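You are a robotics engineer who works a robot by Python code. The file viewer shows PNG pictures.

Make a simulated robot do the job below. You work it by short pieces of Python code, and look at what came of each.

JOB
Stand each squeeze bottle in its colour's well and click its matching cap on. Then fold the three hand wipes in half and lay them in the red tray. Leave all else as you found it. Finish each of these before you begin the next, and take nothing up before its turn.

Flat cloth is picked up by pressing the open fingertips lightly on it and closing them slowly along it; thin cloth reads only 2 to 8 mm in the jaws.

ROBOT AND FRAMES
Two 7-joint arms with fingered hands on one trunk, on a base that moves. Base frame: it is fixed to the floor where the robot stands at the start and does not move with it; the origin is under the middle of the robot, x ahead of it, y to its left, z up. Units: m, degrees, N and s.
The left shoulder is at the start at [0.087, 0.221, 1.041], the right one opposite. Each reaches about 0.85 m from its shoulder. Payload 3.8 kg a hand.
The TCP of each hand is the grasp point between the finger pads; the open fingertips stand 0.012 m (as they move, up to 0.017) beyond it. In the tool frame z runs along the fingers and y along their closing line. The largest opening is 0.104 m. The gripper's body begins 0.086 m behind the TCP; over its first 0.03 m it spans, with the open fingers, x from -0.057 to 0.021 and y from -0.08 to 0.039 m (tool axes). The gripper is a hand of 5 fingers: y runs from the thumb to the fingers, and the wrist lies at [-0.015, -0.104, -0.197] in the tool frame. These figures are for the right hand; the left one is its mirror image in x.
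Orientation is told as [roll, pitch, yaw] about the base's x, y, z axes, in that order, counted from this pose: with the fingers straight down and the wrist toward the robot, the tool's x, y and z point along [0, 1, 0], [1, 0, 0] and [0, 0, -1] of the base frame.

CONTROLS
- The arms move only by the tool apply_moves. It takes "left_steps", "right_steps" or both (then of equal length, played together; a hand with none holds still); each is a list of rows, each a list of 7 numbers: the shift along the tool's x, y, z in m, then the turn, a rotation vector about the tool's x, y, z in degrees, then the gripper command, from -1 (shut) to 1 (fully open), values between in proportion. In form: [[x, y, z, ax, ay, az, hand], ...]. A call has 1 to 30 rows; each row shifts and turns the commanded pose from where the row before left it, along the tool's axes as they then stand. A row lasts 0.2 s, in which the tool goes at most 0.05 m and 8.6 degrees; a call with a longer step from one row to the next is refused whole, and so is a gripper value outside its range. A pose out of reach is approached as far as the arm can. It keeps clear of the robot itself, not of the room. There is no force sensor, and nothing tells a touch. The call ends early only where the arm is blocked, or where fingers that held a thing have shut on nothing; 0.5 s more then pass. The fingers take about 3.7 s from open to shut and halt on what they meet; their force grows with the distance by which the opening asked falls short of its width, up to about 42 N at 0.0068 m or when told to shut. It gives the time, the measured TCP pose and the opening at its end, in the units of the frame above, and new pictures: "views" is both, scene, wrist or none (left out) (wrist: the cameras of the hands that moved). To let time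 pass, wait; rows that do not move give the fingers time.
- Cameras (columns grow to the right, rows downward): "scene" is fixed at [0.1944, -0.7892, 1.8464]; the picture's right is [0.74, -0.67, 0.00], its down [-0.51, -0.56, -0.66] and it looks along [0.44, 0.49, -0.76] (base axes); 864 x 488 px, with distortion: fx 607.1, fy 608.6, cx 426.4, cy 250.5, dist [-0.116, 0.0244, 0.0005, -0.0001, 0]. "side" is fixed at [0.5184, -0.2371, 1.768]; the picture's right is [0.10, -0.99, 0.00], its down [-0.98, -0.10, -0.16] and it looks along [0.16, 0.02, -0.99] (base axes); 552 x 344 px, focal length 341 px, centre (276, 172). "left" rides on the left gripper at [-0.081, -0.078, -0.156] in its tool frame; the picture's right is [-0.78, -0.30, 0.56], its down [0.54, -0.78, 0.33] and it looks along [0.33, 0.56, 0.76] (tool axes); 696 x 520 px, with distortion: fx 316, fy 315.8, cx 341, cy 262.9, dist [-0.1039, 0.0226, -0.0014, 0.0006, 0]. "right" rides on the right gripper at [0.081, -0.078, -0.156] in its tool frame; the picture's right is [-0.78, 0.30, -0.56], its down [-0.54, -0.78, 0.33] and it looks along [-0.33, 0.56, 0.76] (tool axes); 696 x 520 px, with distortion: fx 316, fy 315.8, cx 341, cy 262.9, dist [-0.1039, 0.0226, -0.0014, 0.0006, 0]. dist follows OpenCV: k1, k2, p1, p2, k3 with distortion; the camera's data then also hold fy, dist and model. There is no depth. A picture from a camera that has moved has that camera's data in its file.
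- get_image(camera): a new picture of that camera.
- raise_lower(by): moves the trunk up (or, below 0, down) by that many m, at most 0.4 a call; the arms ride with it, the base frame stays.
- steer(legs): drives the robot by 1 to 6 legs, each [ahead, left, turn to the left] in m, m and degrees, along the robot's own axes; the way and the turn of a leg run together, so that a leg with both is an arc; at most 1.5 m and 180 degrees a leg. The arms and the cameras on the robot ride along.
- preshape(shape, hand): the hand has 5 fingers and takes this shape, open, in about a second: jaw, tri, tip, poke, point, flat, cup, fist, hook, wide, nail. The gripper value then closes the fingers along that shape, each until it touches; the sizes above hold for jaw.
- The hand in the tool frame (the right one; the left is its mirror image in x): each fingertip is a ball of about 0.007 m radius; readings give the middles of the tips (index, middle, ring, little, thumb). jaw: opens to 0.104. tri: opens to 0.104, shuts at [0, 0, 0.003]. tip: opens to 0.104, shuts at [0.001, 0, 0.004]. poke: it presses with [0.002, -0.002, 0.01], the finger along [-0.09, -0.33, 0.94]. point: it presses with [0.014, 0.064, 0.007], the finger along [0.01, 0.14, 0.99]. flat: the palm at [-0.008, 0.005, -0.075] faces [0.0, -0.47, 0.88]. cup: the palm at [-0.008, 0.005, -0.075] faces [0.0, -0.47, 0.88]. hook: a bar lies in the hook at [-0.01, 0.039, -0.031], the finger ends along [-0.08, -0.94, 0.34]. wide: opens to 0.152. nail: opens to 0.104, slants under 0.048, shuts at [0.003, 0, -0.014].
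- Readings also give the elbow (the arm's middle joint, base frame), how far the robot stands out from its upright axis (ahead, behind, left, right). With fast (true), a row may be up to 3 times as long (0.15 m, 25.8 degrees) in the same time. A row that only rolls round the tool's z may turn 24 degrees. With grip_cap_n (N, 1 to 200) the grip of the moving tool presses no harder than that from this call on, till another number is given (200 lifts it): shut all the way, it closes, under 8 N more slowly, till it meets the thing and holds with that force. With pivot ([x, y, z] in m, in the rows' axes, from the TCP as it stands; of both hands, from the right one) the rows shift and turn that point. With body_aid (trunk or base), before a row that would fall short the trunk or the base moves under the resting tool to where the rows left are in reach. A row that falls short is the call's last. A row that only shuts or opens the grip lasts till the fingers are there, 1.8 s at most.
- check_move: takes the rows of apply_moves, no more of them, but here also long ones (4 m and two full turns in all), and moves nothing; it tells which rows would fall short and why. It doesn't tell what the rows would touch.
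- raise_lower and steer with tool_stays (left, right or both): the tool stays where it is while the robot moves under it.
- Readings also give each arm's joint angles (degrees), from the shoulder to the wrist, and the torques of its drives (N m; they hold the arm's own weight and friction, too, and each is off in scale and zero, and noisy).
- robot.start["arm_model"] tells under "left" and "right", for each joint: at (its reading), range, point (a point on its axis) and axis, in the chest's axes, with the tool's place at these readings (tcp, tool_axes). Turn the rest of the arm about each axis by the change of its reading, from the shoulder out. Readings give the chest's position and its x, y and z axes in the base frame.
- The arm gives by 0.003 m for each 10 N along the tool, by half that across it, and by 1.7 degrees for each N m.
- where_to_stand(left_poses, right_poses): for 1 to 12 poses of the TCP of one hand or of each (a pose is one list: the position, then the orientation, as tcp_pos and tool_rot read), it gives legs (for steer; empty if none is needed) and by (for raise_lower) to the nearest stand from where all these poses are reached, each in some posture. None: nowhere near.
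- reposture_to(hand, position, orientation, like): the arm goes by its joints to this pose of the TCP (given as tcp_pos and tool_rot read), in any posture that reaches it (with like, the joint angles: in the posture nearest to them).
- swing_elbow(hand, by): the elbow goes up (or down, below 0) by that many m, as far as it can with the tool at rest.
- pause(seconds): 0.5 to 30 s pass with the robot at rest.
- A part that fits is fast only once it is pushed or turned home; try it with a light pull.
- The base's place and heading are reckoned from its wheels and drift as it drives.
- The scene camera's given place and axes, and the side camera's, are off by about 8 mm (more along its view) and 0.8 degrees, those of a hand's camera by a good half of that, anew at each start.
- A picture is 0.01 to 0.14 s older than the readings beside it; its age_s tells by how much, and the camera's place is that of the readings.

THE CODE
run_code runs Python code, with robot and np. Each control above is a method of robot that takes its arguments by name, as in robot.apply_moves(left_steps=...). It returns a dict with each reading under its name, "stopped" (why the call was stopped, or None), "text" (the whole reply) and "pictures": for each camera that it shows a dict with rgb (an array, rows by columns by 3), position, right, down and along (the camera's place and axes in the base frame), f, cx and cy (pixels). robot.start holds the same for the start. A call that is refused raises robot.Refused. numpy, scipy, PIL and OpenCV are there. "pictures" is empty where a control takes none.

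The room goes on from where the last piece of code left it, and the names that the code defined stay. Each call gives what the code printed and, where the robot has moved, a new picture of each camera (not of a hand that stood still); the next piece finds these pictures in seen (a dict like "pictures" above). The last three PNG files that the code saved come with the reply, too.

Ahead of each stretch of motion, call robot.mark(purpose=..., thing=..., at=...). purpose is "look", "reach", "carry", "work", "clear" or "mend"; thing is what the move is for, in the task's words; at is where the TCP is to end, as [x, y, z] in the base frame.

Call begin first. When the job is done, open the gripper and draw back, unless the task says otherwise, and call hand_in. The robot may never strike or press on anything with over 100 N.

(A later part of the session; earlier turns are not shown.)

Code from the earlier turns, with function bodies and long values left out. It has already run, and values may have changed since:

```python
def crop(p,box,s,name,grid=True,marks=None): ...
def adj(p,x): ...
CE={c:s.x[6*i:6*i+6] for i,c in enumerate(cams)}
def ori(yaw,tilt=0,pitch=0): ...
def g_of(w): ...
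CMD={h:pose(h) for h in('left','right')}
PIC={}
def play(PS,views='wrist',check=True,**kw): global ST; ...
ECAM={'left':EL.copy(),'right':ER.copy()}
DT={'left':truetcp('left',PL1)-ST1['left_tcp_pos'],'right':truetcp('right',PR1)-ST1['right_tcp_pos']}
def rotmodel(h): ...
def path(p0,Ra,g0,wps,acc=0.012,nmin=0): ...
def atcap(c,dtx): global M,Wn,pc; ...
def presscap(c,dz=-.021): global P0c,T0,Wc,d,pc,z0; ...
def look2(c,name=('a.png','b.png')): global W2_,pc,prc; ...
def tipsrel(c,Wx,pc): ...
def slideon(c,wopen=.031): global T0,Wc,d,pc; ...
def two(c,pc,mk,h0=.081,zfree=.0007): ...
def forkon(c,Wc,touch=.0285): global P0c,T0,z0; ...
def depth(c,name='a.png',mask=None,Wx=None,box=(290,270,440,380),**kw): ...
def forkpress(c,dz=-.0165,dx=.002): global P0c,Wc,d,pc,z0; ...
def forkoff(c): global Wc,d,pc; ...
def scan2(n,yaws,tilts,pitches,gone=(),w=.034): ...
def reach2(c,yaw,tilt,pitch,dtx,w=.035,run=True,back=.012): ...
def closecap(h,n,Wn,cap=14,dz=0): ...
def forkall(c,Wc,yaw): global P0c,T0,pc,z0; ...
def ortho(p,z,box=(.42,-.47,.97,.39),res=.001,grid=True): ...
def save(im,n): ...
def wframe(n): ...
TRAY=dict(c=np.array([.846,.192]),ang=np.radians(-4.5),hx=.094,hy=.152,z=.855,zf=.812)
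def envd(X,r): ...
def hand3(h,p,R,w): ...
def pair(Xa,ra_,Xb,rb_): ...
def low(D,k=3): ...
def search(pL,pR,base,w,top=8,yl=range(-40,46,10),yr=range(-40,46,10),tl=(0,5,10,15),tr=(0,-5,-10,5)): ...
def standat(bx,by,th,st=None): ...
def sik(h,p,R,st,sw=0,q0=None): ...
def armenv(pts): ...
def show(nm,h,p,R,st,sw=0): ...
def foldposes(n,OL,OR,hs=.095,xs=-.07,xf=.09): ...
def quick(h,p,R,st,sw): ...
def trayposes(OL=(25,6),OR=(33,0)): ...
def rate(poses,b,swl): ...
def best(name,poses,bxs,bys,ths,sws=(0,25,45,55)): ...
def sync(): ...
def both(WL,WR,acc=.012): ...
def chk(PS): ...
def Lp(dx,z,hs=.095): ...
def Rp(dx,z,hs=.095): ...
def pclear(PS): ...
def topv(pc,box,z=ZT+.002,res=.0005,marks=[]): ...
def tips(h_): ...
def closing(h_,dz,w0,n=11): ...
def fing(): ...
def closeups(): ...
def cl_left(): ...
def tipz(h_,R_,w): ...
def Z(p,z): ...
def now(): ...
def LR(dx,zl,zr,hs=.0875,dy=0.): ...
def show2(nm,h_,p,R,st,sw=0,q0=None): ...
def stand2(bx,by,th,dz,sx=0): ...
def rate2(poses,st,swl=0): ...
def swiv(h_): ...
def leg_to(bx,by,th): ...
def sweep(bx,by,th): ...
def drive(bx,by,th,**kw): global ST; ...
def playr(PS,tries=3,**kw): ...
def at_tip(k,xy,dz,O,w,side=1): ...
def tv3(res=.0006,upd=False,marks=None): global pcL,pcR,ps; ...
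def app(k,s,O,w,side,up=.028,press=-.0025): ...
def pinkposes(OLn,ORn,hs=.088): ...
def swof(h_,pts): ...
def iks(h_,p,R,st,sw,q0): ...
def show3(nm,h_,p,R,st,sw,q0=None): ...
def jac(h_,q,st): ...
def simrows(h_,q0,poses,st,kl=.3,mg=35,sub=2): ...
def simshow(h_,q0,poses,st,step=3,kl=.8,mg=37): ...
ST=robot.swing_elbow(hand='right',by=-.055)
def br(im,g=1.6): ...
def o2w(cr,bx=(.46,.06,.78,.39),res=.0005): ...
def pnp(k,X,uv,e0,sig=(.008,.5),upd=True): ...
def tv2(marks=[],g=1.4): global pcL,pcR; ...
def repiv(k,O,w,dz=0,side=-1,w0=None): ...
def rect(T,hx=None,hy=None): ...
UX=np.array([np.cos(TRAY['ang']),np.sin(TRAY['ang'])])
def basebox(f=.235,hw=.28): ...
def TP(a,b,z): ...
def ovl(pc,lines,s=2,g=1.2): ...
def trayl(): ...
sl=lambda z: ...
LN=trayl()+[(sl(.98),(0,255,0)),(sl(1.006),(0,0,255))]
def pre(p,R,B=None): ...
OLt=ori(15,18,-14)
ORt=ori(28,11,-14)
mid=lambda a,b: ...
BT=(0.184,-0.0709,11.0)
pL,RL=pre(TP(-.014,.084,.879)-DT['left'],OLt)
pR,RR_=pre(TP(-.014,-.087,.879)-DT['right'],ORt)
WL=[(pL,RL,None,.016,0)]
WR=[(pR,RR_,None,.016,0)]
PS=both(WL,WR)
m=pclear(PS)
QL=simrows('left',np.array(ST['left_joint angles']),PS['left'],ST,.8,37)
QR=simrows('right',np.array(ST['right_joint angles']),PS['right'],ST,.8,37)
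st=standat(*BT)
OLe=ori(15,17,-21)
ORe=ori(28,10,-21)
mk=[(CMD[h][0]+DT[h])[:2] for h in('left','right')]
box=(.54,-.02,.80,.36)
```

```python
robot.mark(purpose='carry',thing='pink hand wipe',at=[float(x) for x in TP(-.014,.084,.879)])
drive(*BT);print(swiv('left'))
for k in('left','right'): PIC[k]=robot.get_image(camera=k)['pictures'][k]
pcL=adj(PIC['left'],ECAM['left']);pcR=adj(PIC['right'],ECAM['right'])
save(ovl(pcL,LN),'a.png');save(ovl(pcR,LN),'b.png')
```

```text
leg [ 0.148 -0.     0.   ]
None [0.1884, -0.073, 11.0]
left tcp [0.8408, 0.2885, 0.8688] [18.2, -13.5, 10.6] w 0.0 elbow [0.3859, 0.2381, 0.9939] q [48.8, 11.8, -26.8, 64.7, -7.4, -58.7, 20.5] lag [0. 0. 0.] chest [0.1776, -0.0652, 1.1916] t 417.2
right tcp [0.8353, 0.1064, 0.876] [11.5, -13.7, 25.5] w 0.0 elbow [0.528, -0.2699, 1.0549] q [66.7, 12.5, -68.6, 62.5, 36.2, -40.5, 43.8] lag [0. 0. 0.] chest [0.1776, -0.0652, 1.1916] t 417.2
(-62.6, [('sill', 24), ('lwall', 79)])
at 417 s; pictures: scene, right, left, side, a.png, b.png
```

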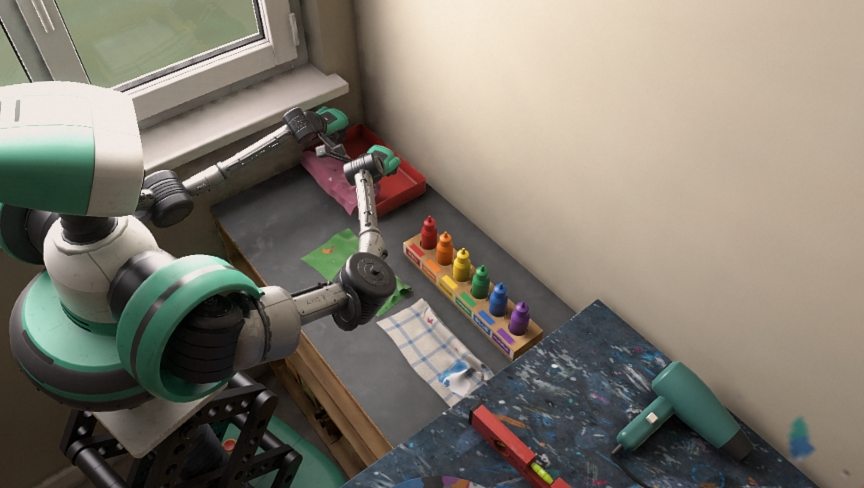

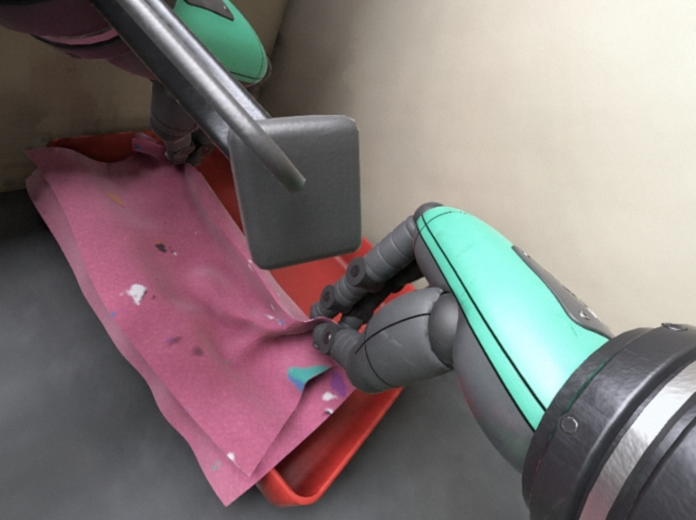

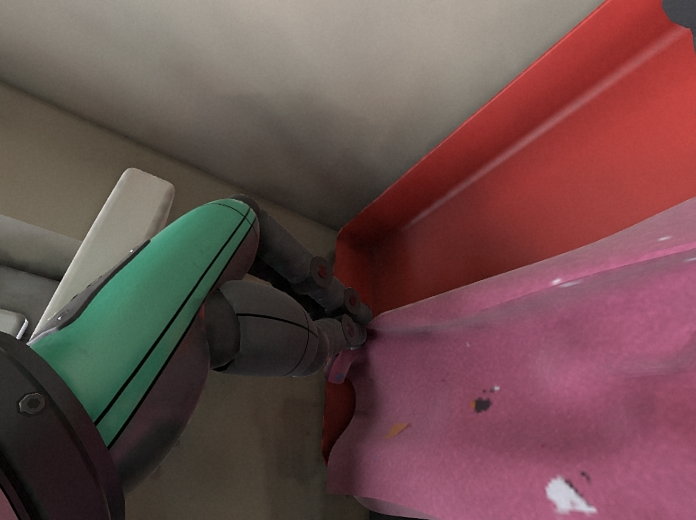

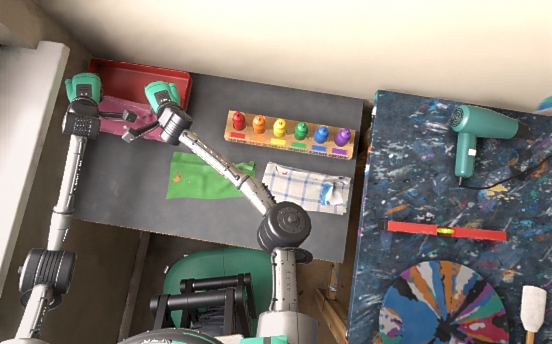

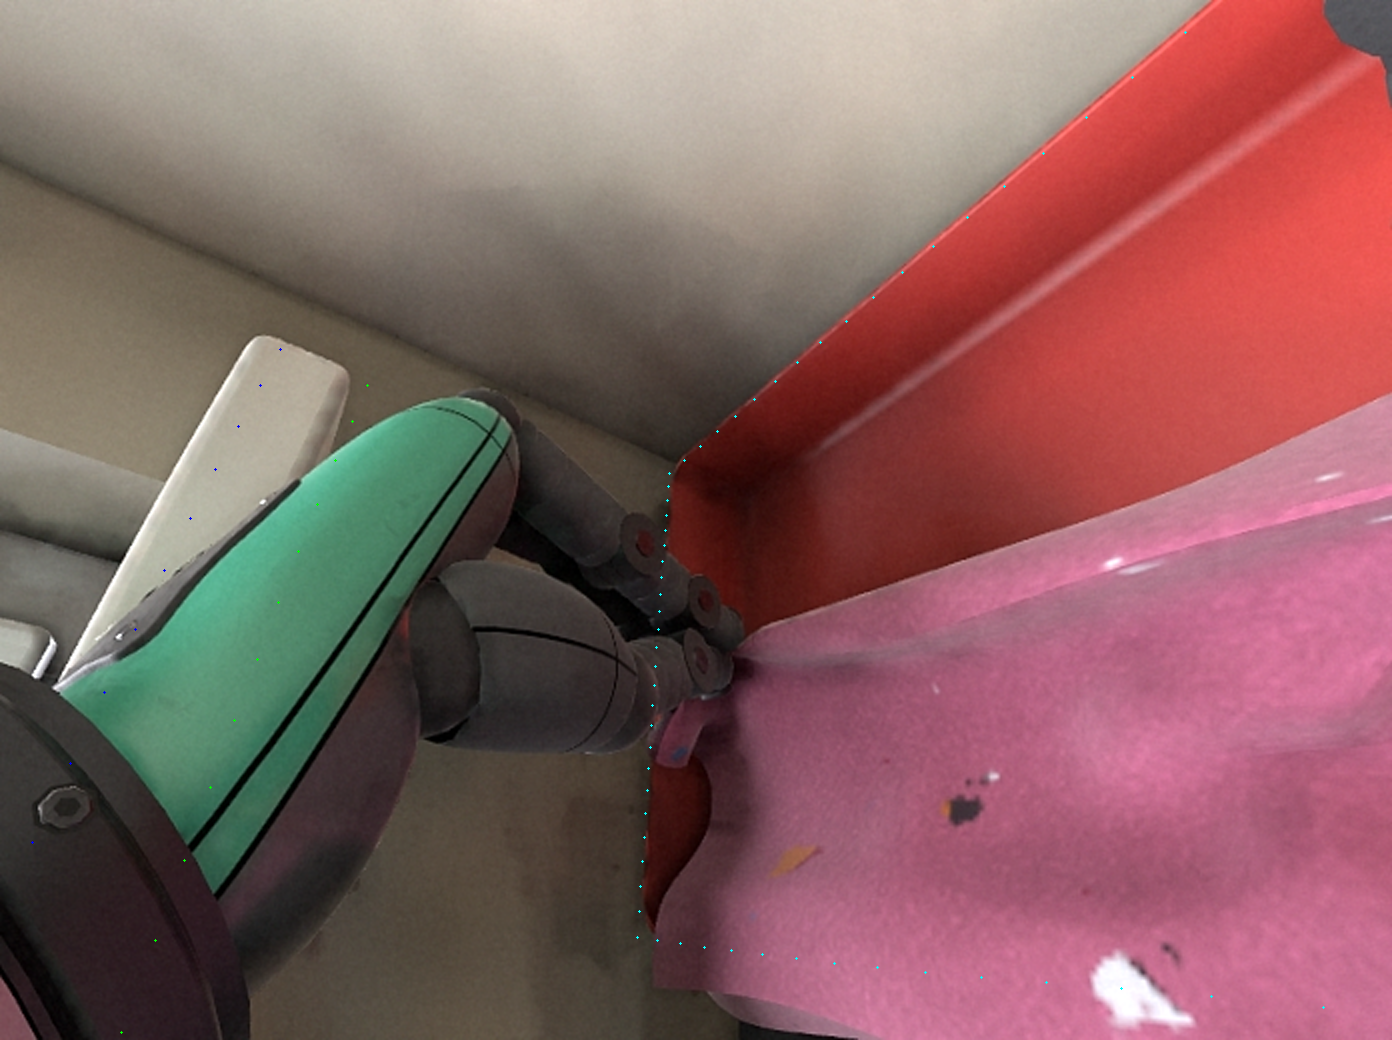

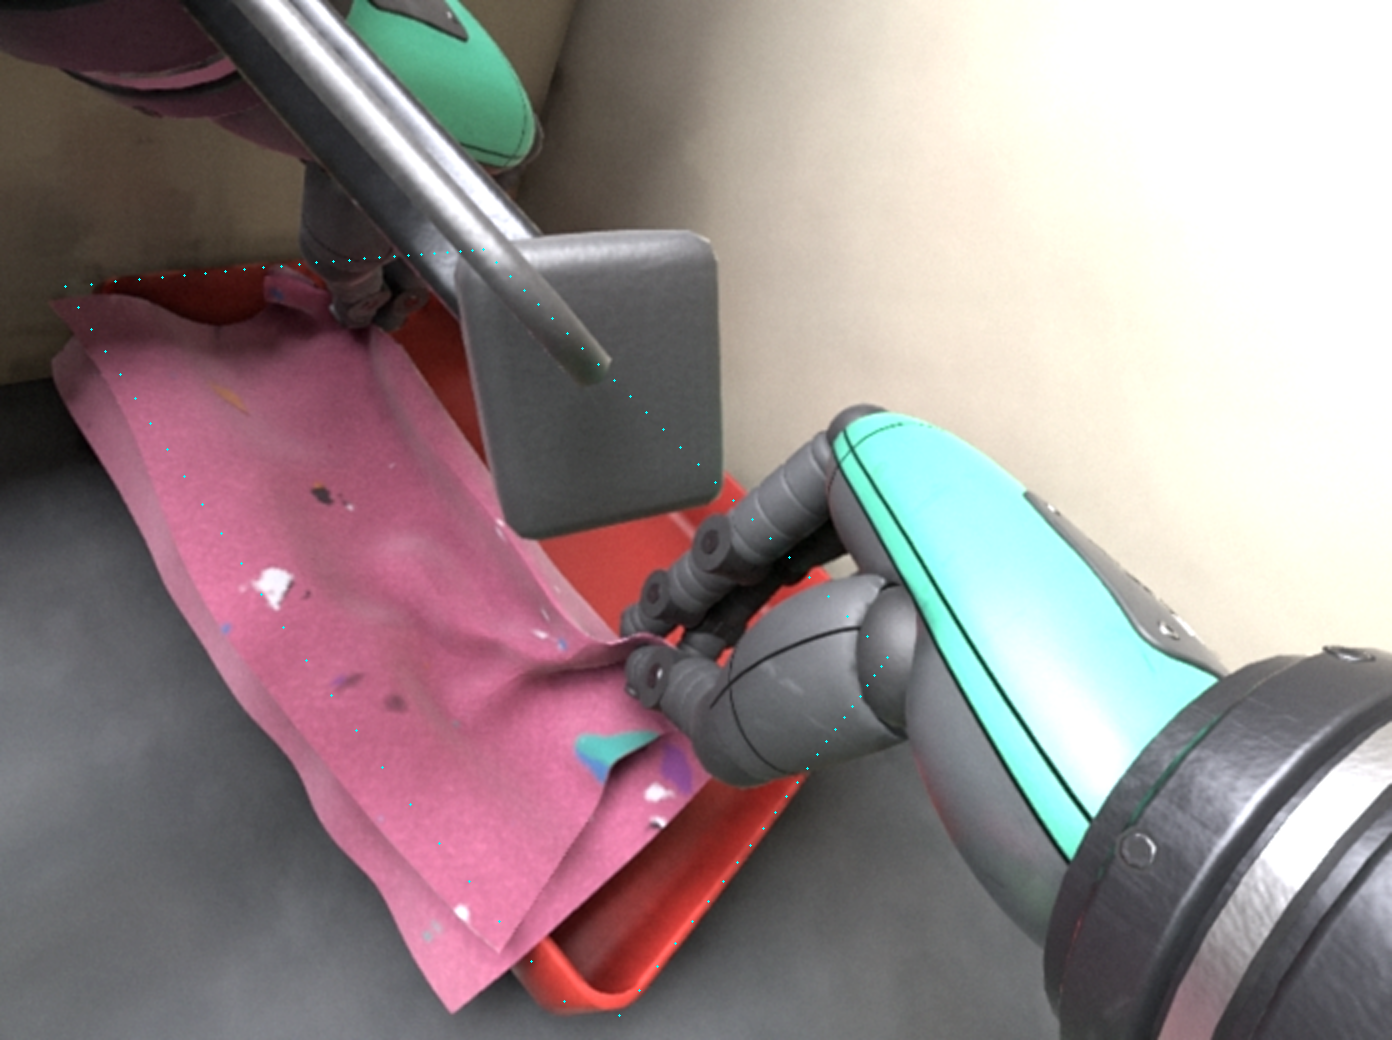

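```python
bl=.077;br_=bl-.171
WL=[(TP(.022,bl+.002,.857)-DT['left'],None,None,.014,.02),(TP(.046,bl,.830)-DT['left'],OLe,None,.012,0)]
WR=[(TP(.022,br_+.002,.857)-DT['right'],None,None,.014,.02),(TP(.046,br_,.830)-DT['right'],ORe,None,.012,0)]
WL[0]=(WL[0][0],ori(15,17.5,-18),None,.014,.02);WR[0]=(WR[0][0],ori(28,10.5,-18),None,.014,.02)
PS=both(WL,WR);m=pclear(PS)
if m>.006:
    robot.mark(purpose='carry',thing='pink hand wipe',at=[float(x) for x in WL[-1][0]])
    ok=play(PS);print(ok,swiv('left'))
pcL=adj(PIC['left'],ECAM['left']);pcR=adj(PIC['right'],ECAM['right'])
save(ovl(pcL,LN),'a.png');save(ovl(pcR,LN),'b.png')
```

```text
rows 7 [('r.tray', 6), ('l.sill', 8), ('l.tray', 9), ('r.wall', 25)] pair 17
at 417 s; pictures: a.png, b.png
```

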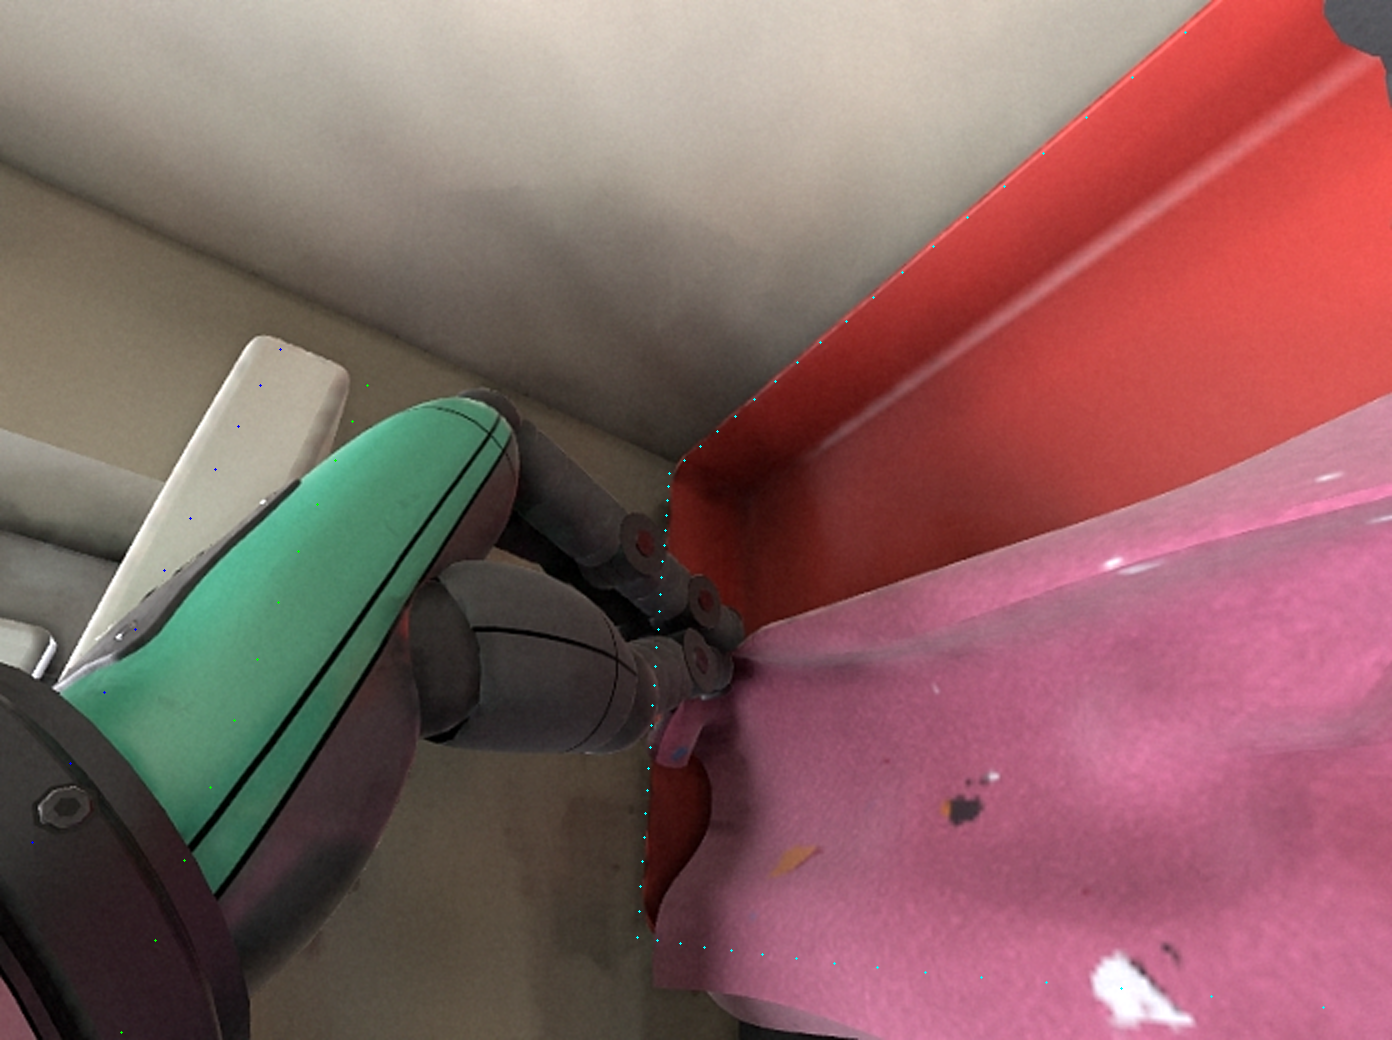

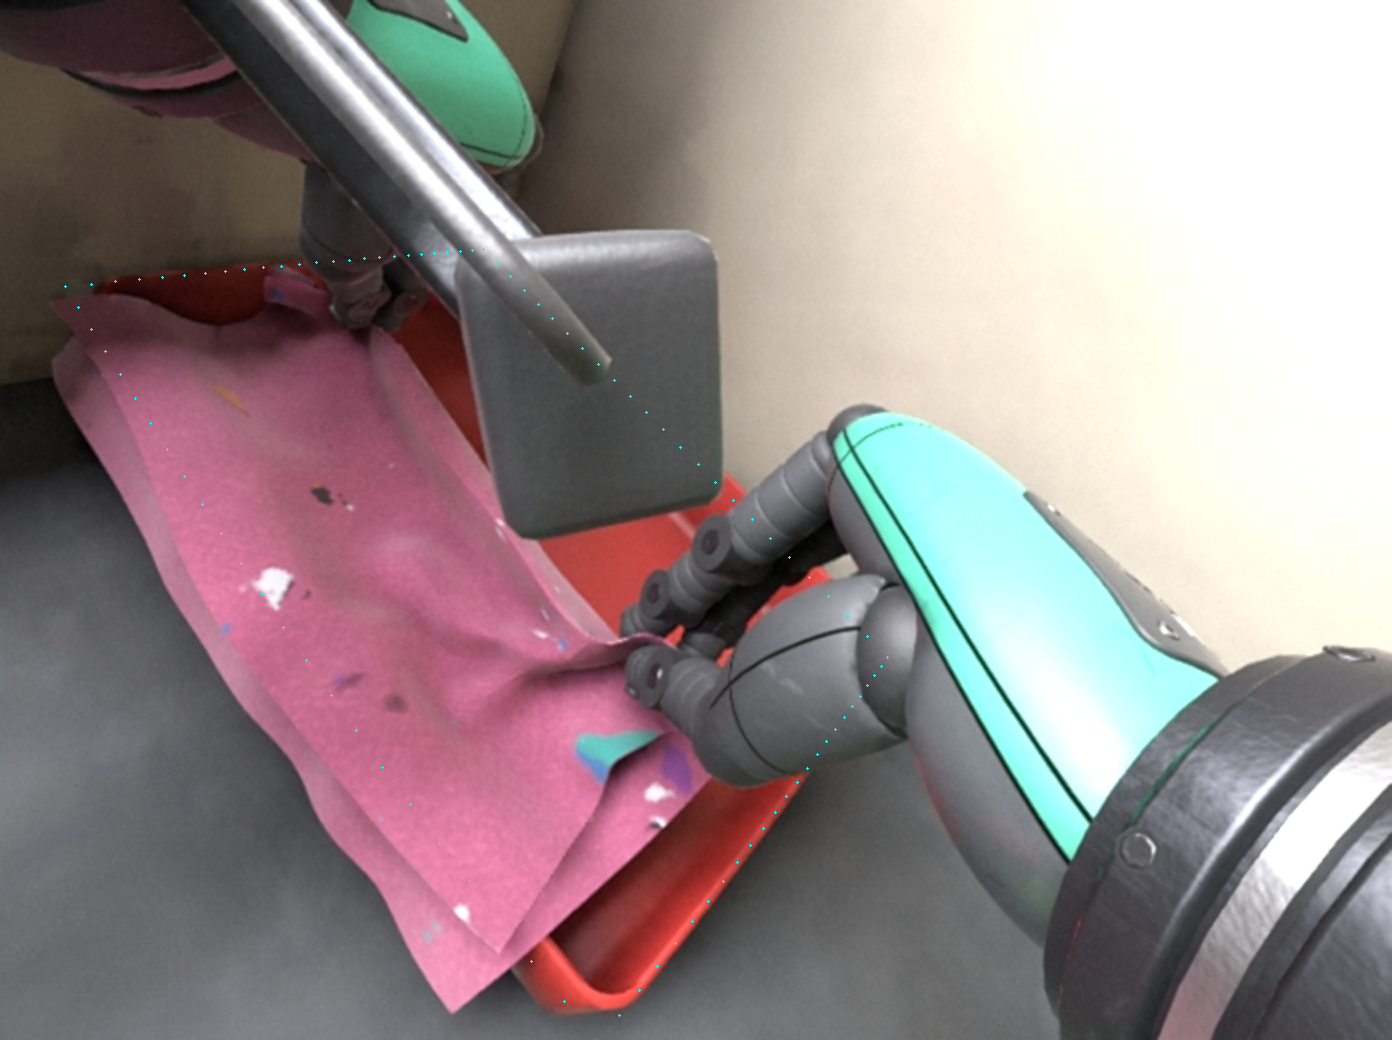

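```python
OLe=ori(16,15,-21);ORe=ori(28,6,-21)
WL=[(TP(.022,bl+.002,.857)-DT['left'],ori(15.5,17,-18),None,.014,.02),(TP(.046,bl,.830)-DT['left'],OLe,None,.012,0)]
WR=[(TP(.022,br_+.002,.857)-DT['right'],ori(28,8,-18),None,.014,.02),(TP(.046,br_,.830)-DT['right'],ORe,None,.012,0)]
PS=both(WL,WR);m=pclear(PS)
if m>.006:
    robot.mark(purpose='carry',thing='pink hand wipe',at=[float(x) for x in WL[-1][0]])
    ok=play(PS);print(ok,swiv('left'))
    pcL=adj(PIC['left'],ECAM['left']);pcR=adj(PIC['right'],ECAM['right'])
    save(ovl(pcL,LN),'a.png');save(ovl(pcR,LN),'b.png')
```

```text
rows 7 [('r.tray', 7), ('l.sill', 8), ('l.tray', 10), ('r.wall', 26)] pair 16
left tcp [0.8995, 0.2771, 0.8174] [16.0, -20.2, 10.3] w 0.0 elbow [0.4311, 0.1981, 1.0398] q [60.7, 3.0, -32.5, 29.7, -17.8, -33.5, 37.5] lag [0.  0.2 0.2] chest [0.1768, -0.0656, 1.1919] t 419.8
right tcp [0.8934, 0.0945, 0.8277] [6.7, -21.1, 25.8] w 0.0 elbow [0.5202, -0.2199, 1.054] q [66.8, 2.7, -70.2, 37.0, 31.5, -21.7, 39.3] lag [-1.7  1.   3.5] chest [0.1768, -0.0656, 1.1919] t 419.8
True (-60.0, [('sill', 65), ('tray', 94)])
at 420 s; pictures: scene, right, left, side, a.png, b.png
```

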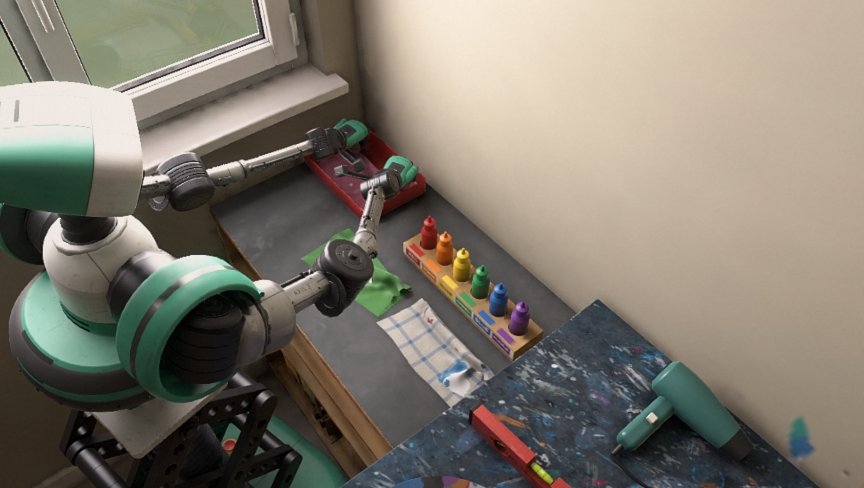

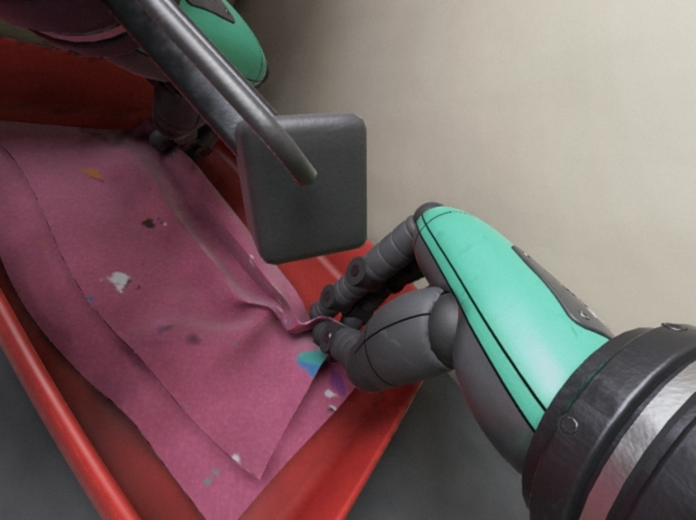

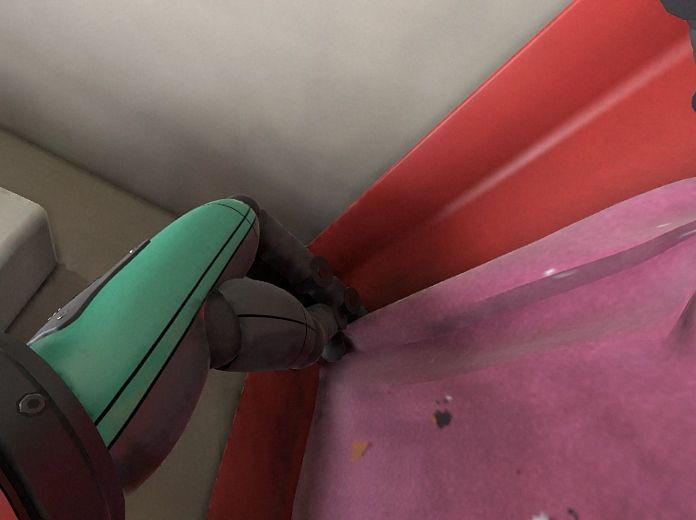

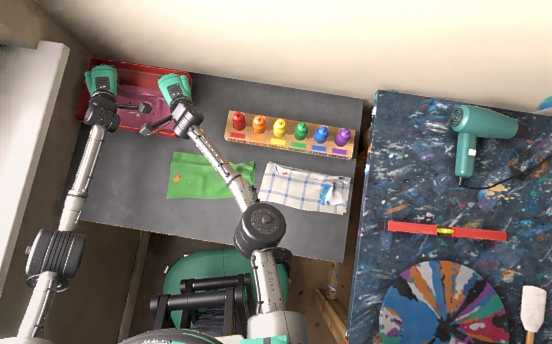

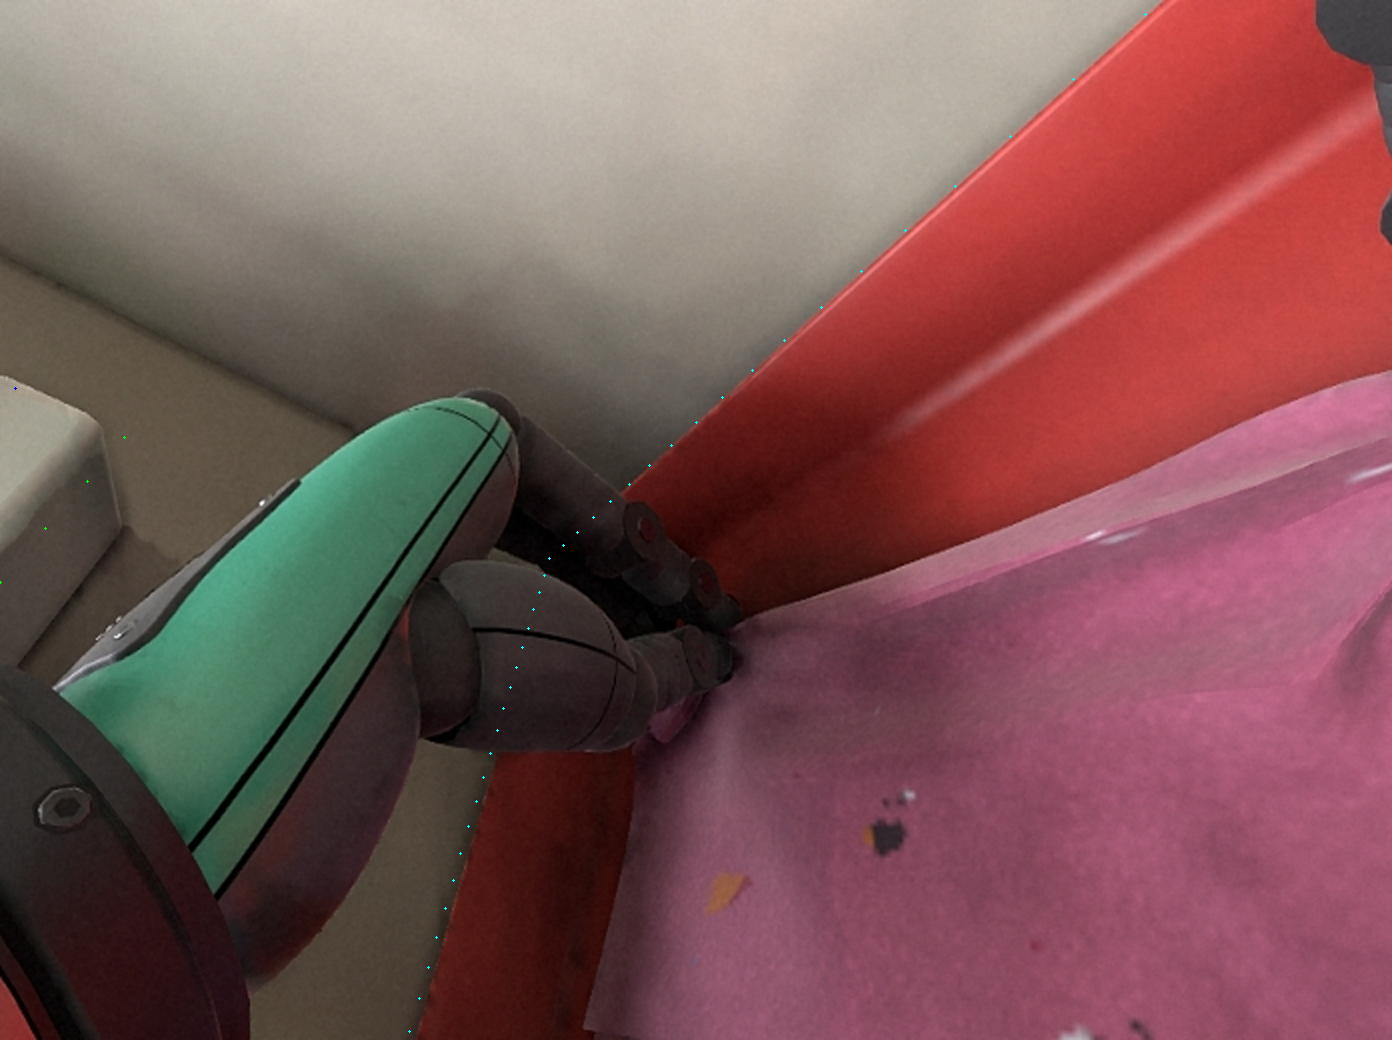

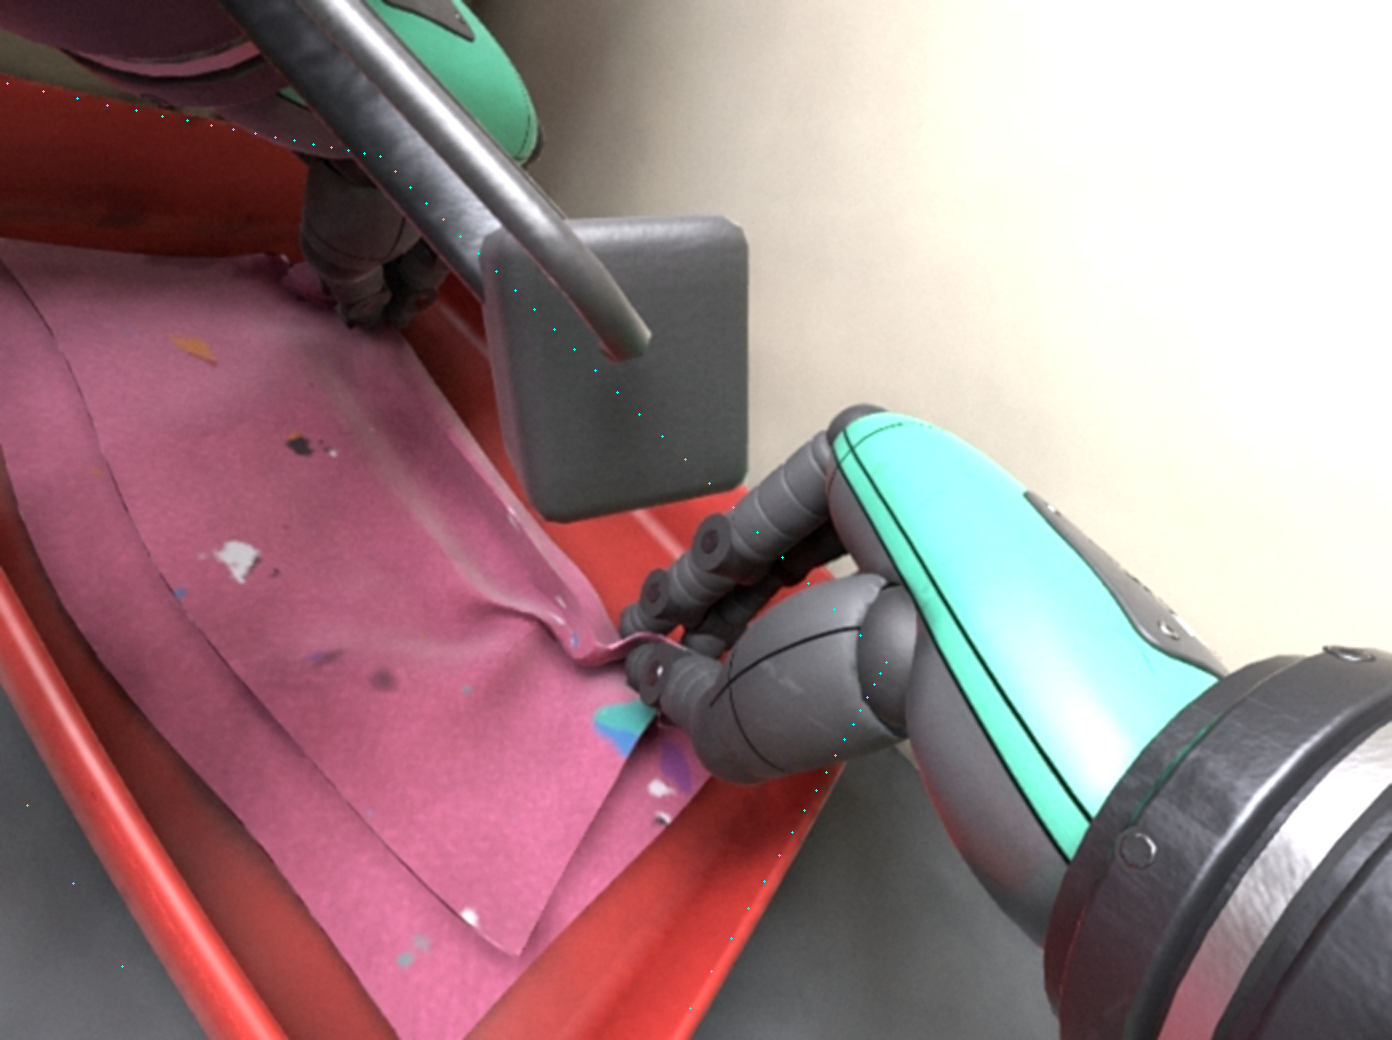

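```python
box=(.73,.02,.96,.36)
def tvt(z=.816,marks=[],g=1.5):
    global pcL,pcR
    pcL=adj(PIC['left'],ECAM['left']);pcR=adj(PIC['right'],ECAM['right']);ps=adj(robot.get_image(camera='side')['pictures']['side'],CE['side'])
    save(np.hstack([br(topv(q_,box,z=z,res=.0006,marks=marks),g_) for q_,g_ in((pcL,g),(pcR,g*.9),(ps,1.3))]),'t1.png')
tvt(marks=[rect(TRAY)]+[(CMD[h][0]+DT[h])[:2] for h in('left','right')])
ps=adj(robot.get_image(camera='side')['pictures']['side'],CE['side'])
save(ovl(ps,LN,s=5)[200:800,300:1100],'a.png')
for h in('left','right'): print(h,ST[h+'_fingertips'],ST[h+'_joint torques'])
```

```text
left [[-0.0099, 0.0031, 0.0049], [0.0092, -0.0055, 0.0006], [0.0265, -0.0041, -0.066], [0.037, -0.0064, -0.0708], [-0.0021, -0.0051, 0.0038]] [18.51, -0.73, 1.77, 5.89, -0.37, 0.18, -0.12]
right [[0.0106, 0.0011, 0.0036], [-0.0087, -0.0036, 0.0017], [-0.0247, -0.004, -0.0657], [-0.0377, -0.0052, -0.0709], [0.003, -0.0103, 0.0012]] [15.62, -0.3, 3.17, 1.51, -0.32, 0.12, -0.2]
at 423 s; pictures: t1.png, a.png
```

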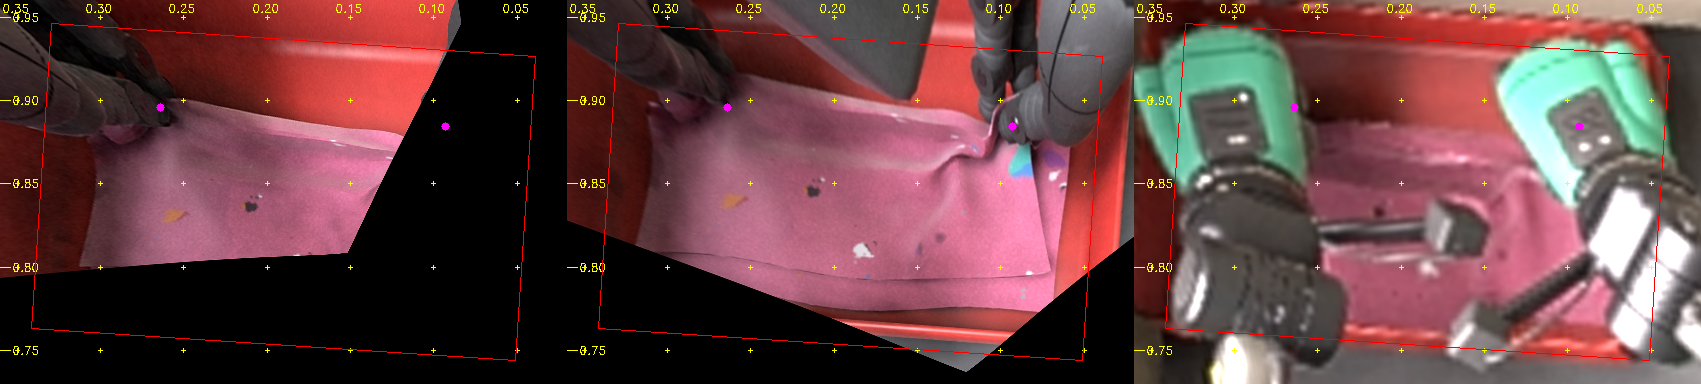

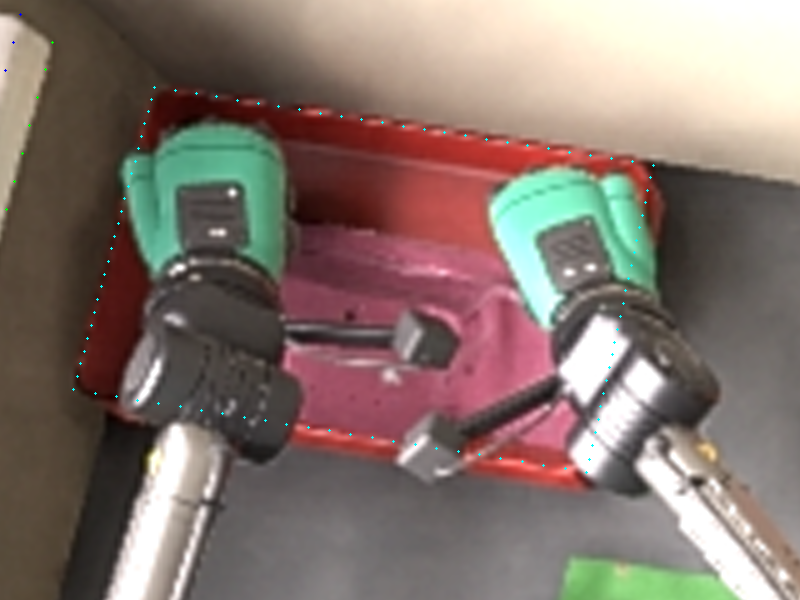

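```python
g30=g_of(.030)
robot.mark(purpose='clear',thing='pink hand wipe',at=[float(x) for x in TP(-.005,.077,.85)])
PS={h:[(CMD[h][0]+[0,0,dz],CMD[h][1],g30) for dz in (.002,.004,.006,.007,.008,.009)] for h in('left','right')}
PS['right']=[(CMD['right'][0]+[0,0,dz],CMD['right'][1],g30) for dz in (.0,.001,.002,.003,.003,.004)]
pclear(PS);playr(PS);print(ST['left_width'],ST['right_width'])
```

```text
rows 6 [('r.tray', 4), ('l.tray', 6), ('r.wall', 23), ('l.wall', 26)] pair 18
left tcp [0.8993, 0.2777, 0.8253] [16.1, -20.2, 10.4] w 0.0122 elbow [0.428, 0.2031, 1.036] q [59.8, 3.9, -32.1, 33.1, -16.5, -35.5, 35.8] lag [-0.2  0.8 -0.9] chest [0.1771, -0.0656, 1.1919] t 425.0
right tcp [0.8944, 0.0947, 0.8327] [6.6, -21.1, 25.8] w 0.0329 elbow [0.521, -0.2209, 1.0561] q [67.1, 3.0, -70.0, 37.8, 31.7, -22.5, 39.2] lag [-0.7  1.2  4.5] chest [0.1771, -0.0656, 1.1919] t 425.0
0.0122 0.0329
at 425 s; pictures: scene, right, left, side
```

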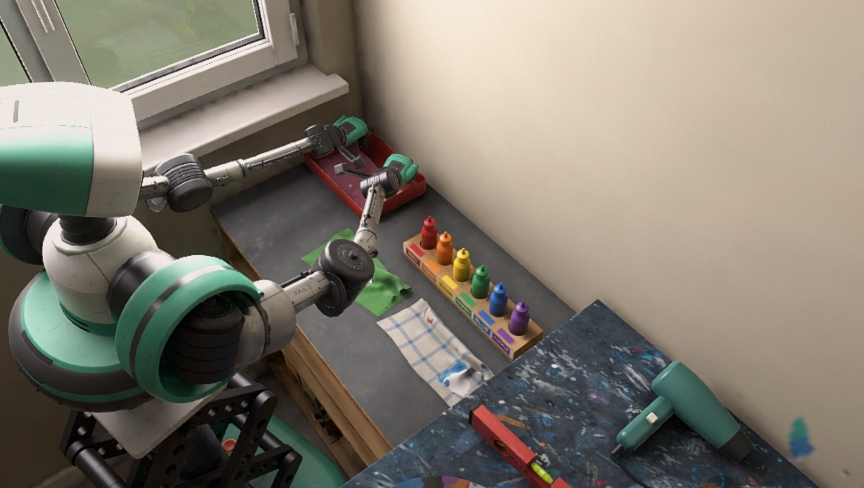

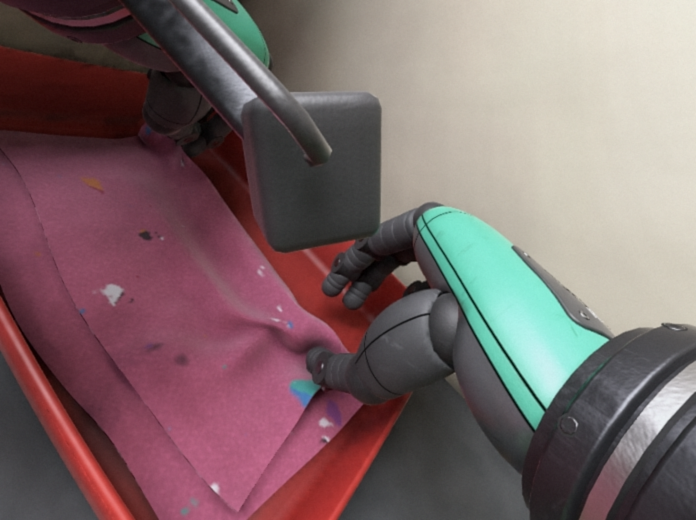

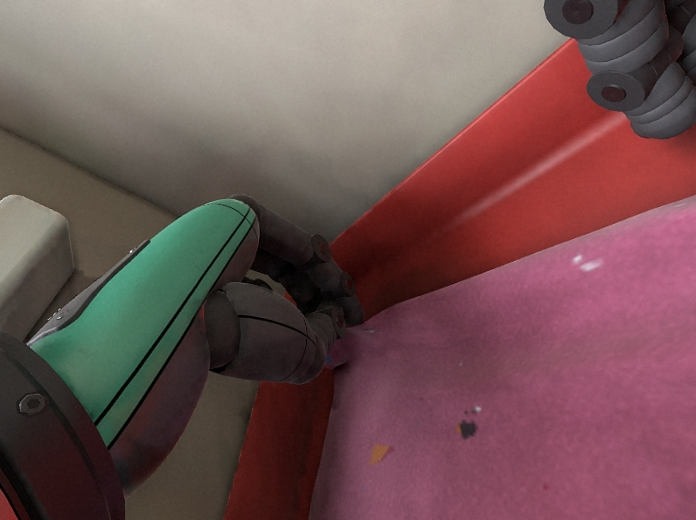

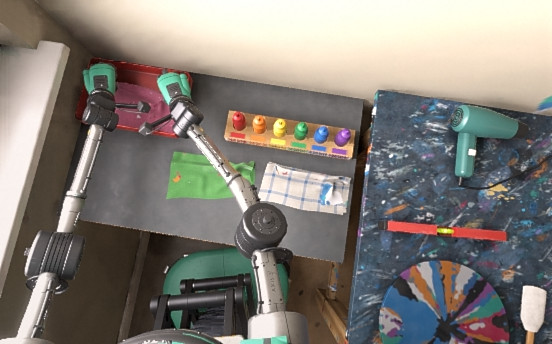

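```python
print(ST['left_fingertips'],ST['text'][:300]);now()
save(np.hstack([br(crop(PIC['left'],(230,200,470,440),3,'c1.png'),2),br(crop(PIC['right'],(90,40,330,280),3,'c1.png'),2)]),'c1.png')
```

```text
[[-0.007, 0.001, -0.0022], [0.0105, -0.0022, -0.0066], [0.0246, -0.0072, -0.0562], [0.0368, -0.008, -0.0616], [0.0001, 0.0083, -0.0062]] clock: 425.0
left_tcp_pos: [0.8993, 0.2777, 0.8253]
left_tool_rot: [16.1, -20.2, 10.4]
left_width: 0.0122
left_shape: tri
left_fingertips: [[-0.007, 0.001, -0.0022], [0.0105, -0.0022, -0.0066], [0.0246, -0.0072, -0.0562], [0.0368, -0.008, -0.0616], [0.0001, 0.0083, -0.0062]]
left_joint angles: [59.8
left [[-7.0, 1.0, -1.0], [10.0, -2.0, -6.0], [1.0, 8.0, -5.0]]
right [[9.0, 23.0, 5.0], [-9.0, 22.0, 4.0], [-0.0, -23.0, 3.0]]
at 428 s; pictures: scene, side, c1.png
```

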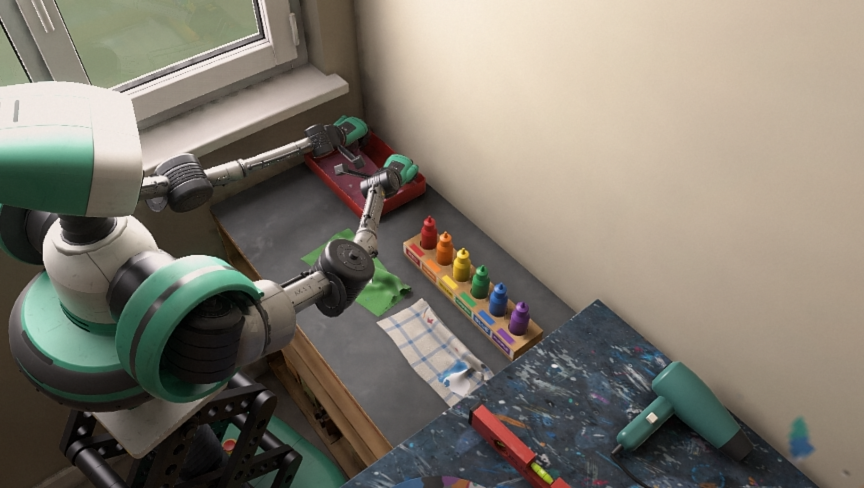

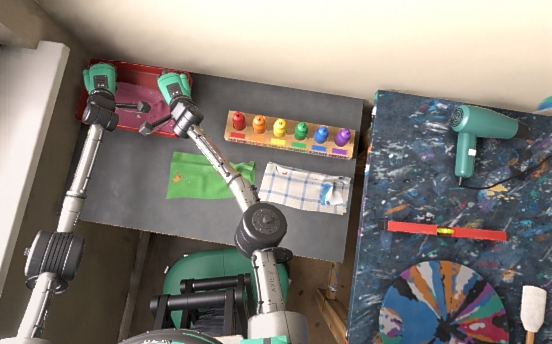

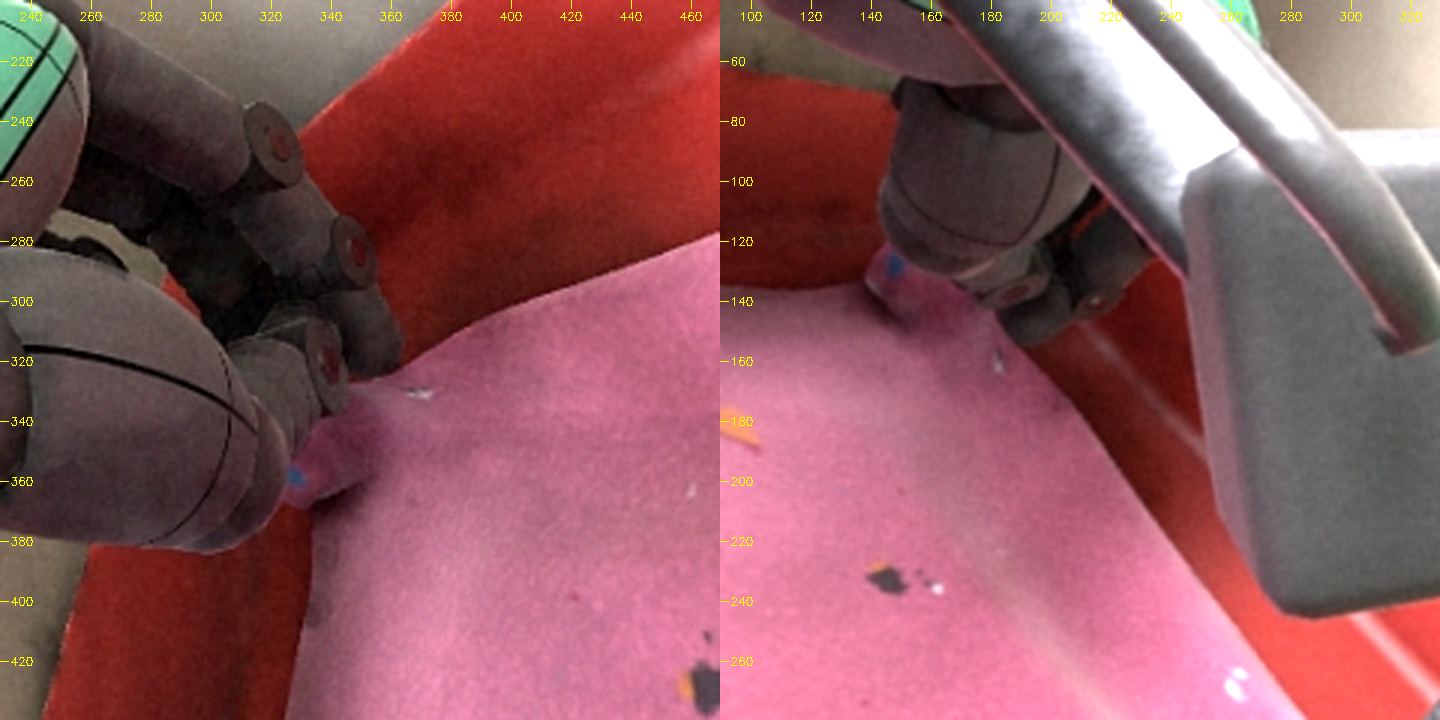

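```python
p0,R0=CMD['left'];g50=g_of(.050)
PS={'left':[(p0+np.r_[-UX*d,dz],R0,g50) for d,dz in ((.001,.001),(.003,.003),(.005,.005),(.006,.007),(.006,.009),(.006,.010),(.006,.011),(.006,.012))]}
pclear(PS)
robot.mark(purpose='clear',thing='pink hand wipe',at=[float(x) for x in PS['left'][-1][0]])
playr(PS);print(ST['left_width'],ST['left_fingertips'])
```

```text
rows 8 [('l.tray', 1), ('r.tray', 4), ('l.wall', 23), ('r.wall', 23)] pair 12
left tcp [0.8931, 0.2781, 0.8368] [16.1, -20.2, 10.4] w 0.0492 elbow [0.4192, 0.212, 1.0249] q [57.1, 6.1, -31.6, 40.9, -14.3, -39.6, 33.0] lag [-0.4  0.8 -1.4] chest [0.1771, -0.0655, 1.1919] t 431.2
0.0492 [[-0.0077, 0.0314, 0.0035], [0.008, 0.0332, 0.0037], [0.0246, -0.0072, -0.0562], [0.0368, -0.008, -0.0616], [-0.0004, -0.0334, 0.003]]
at 431 s; pictures: scene, left, side
```

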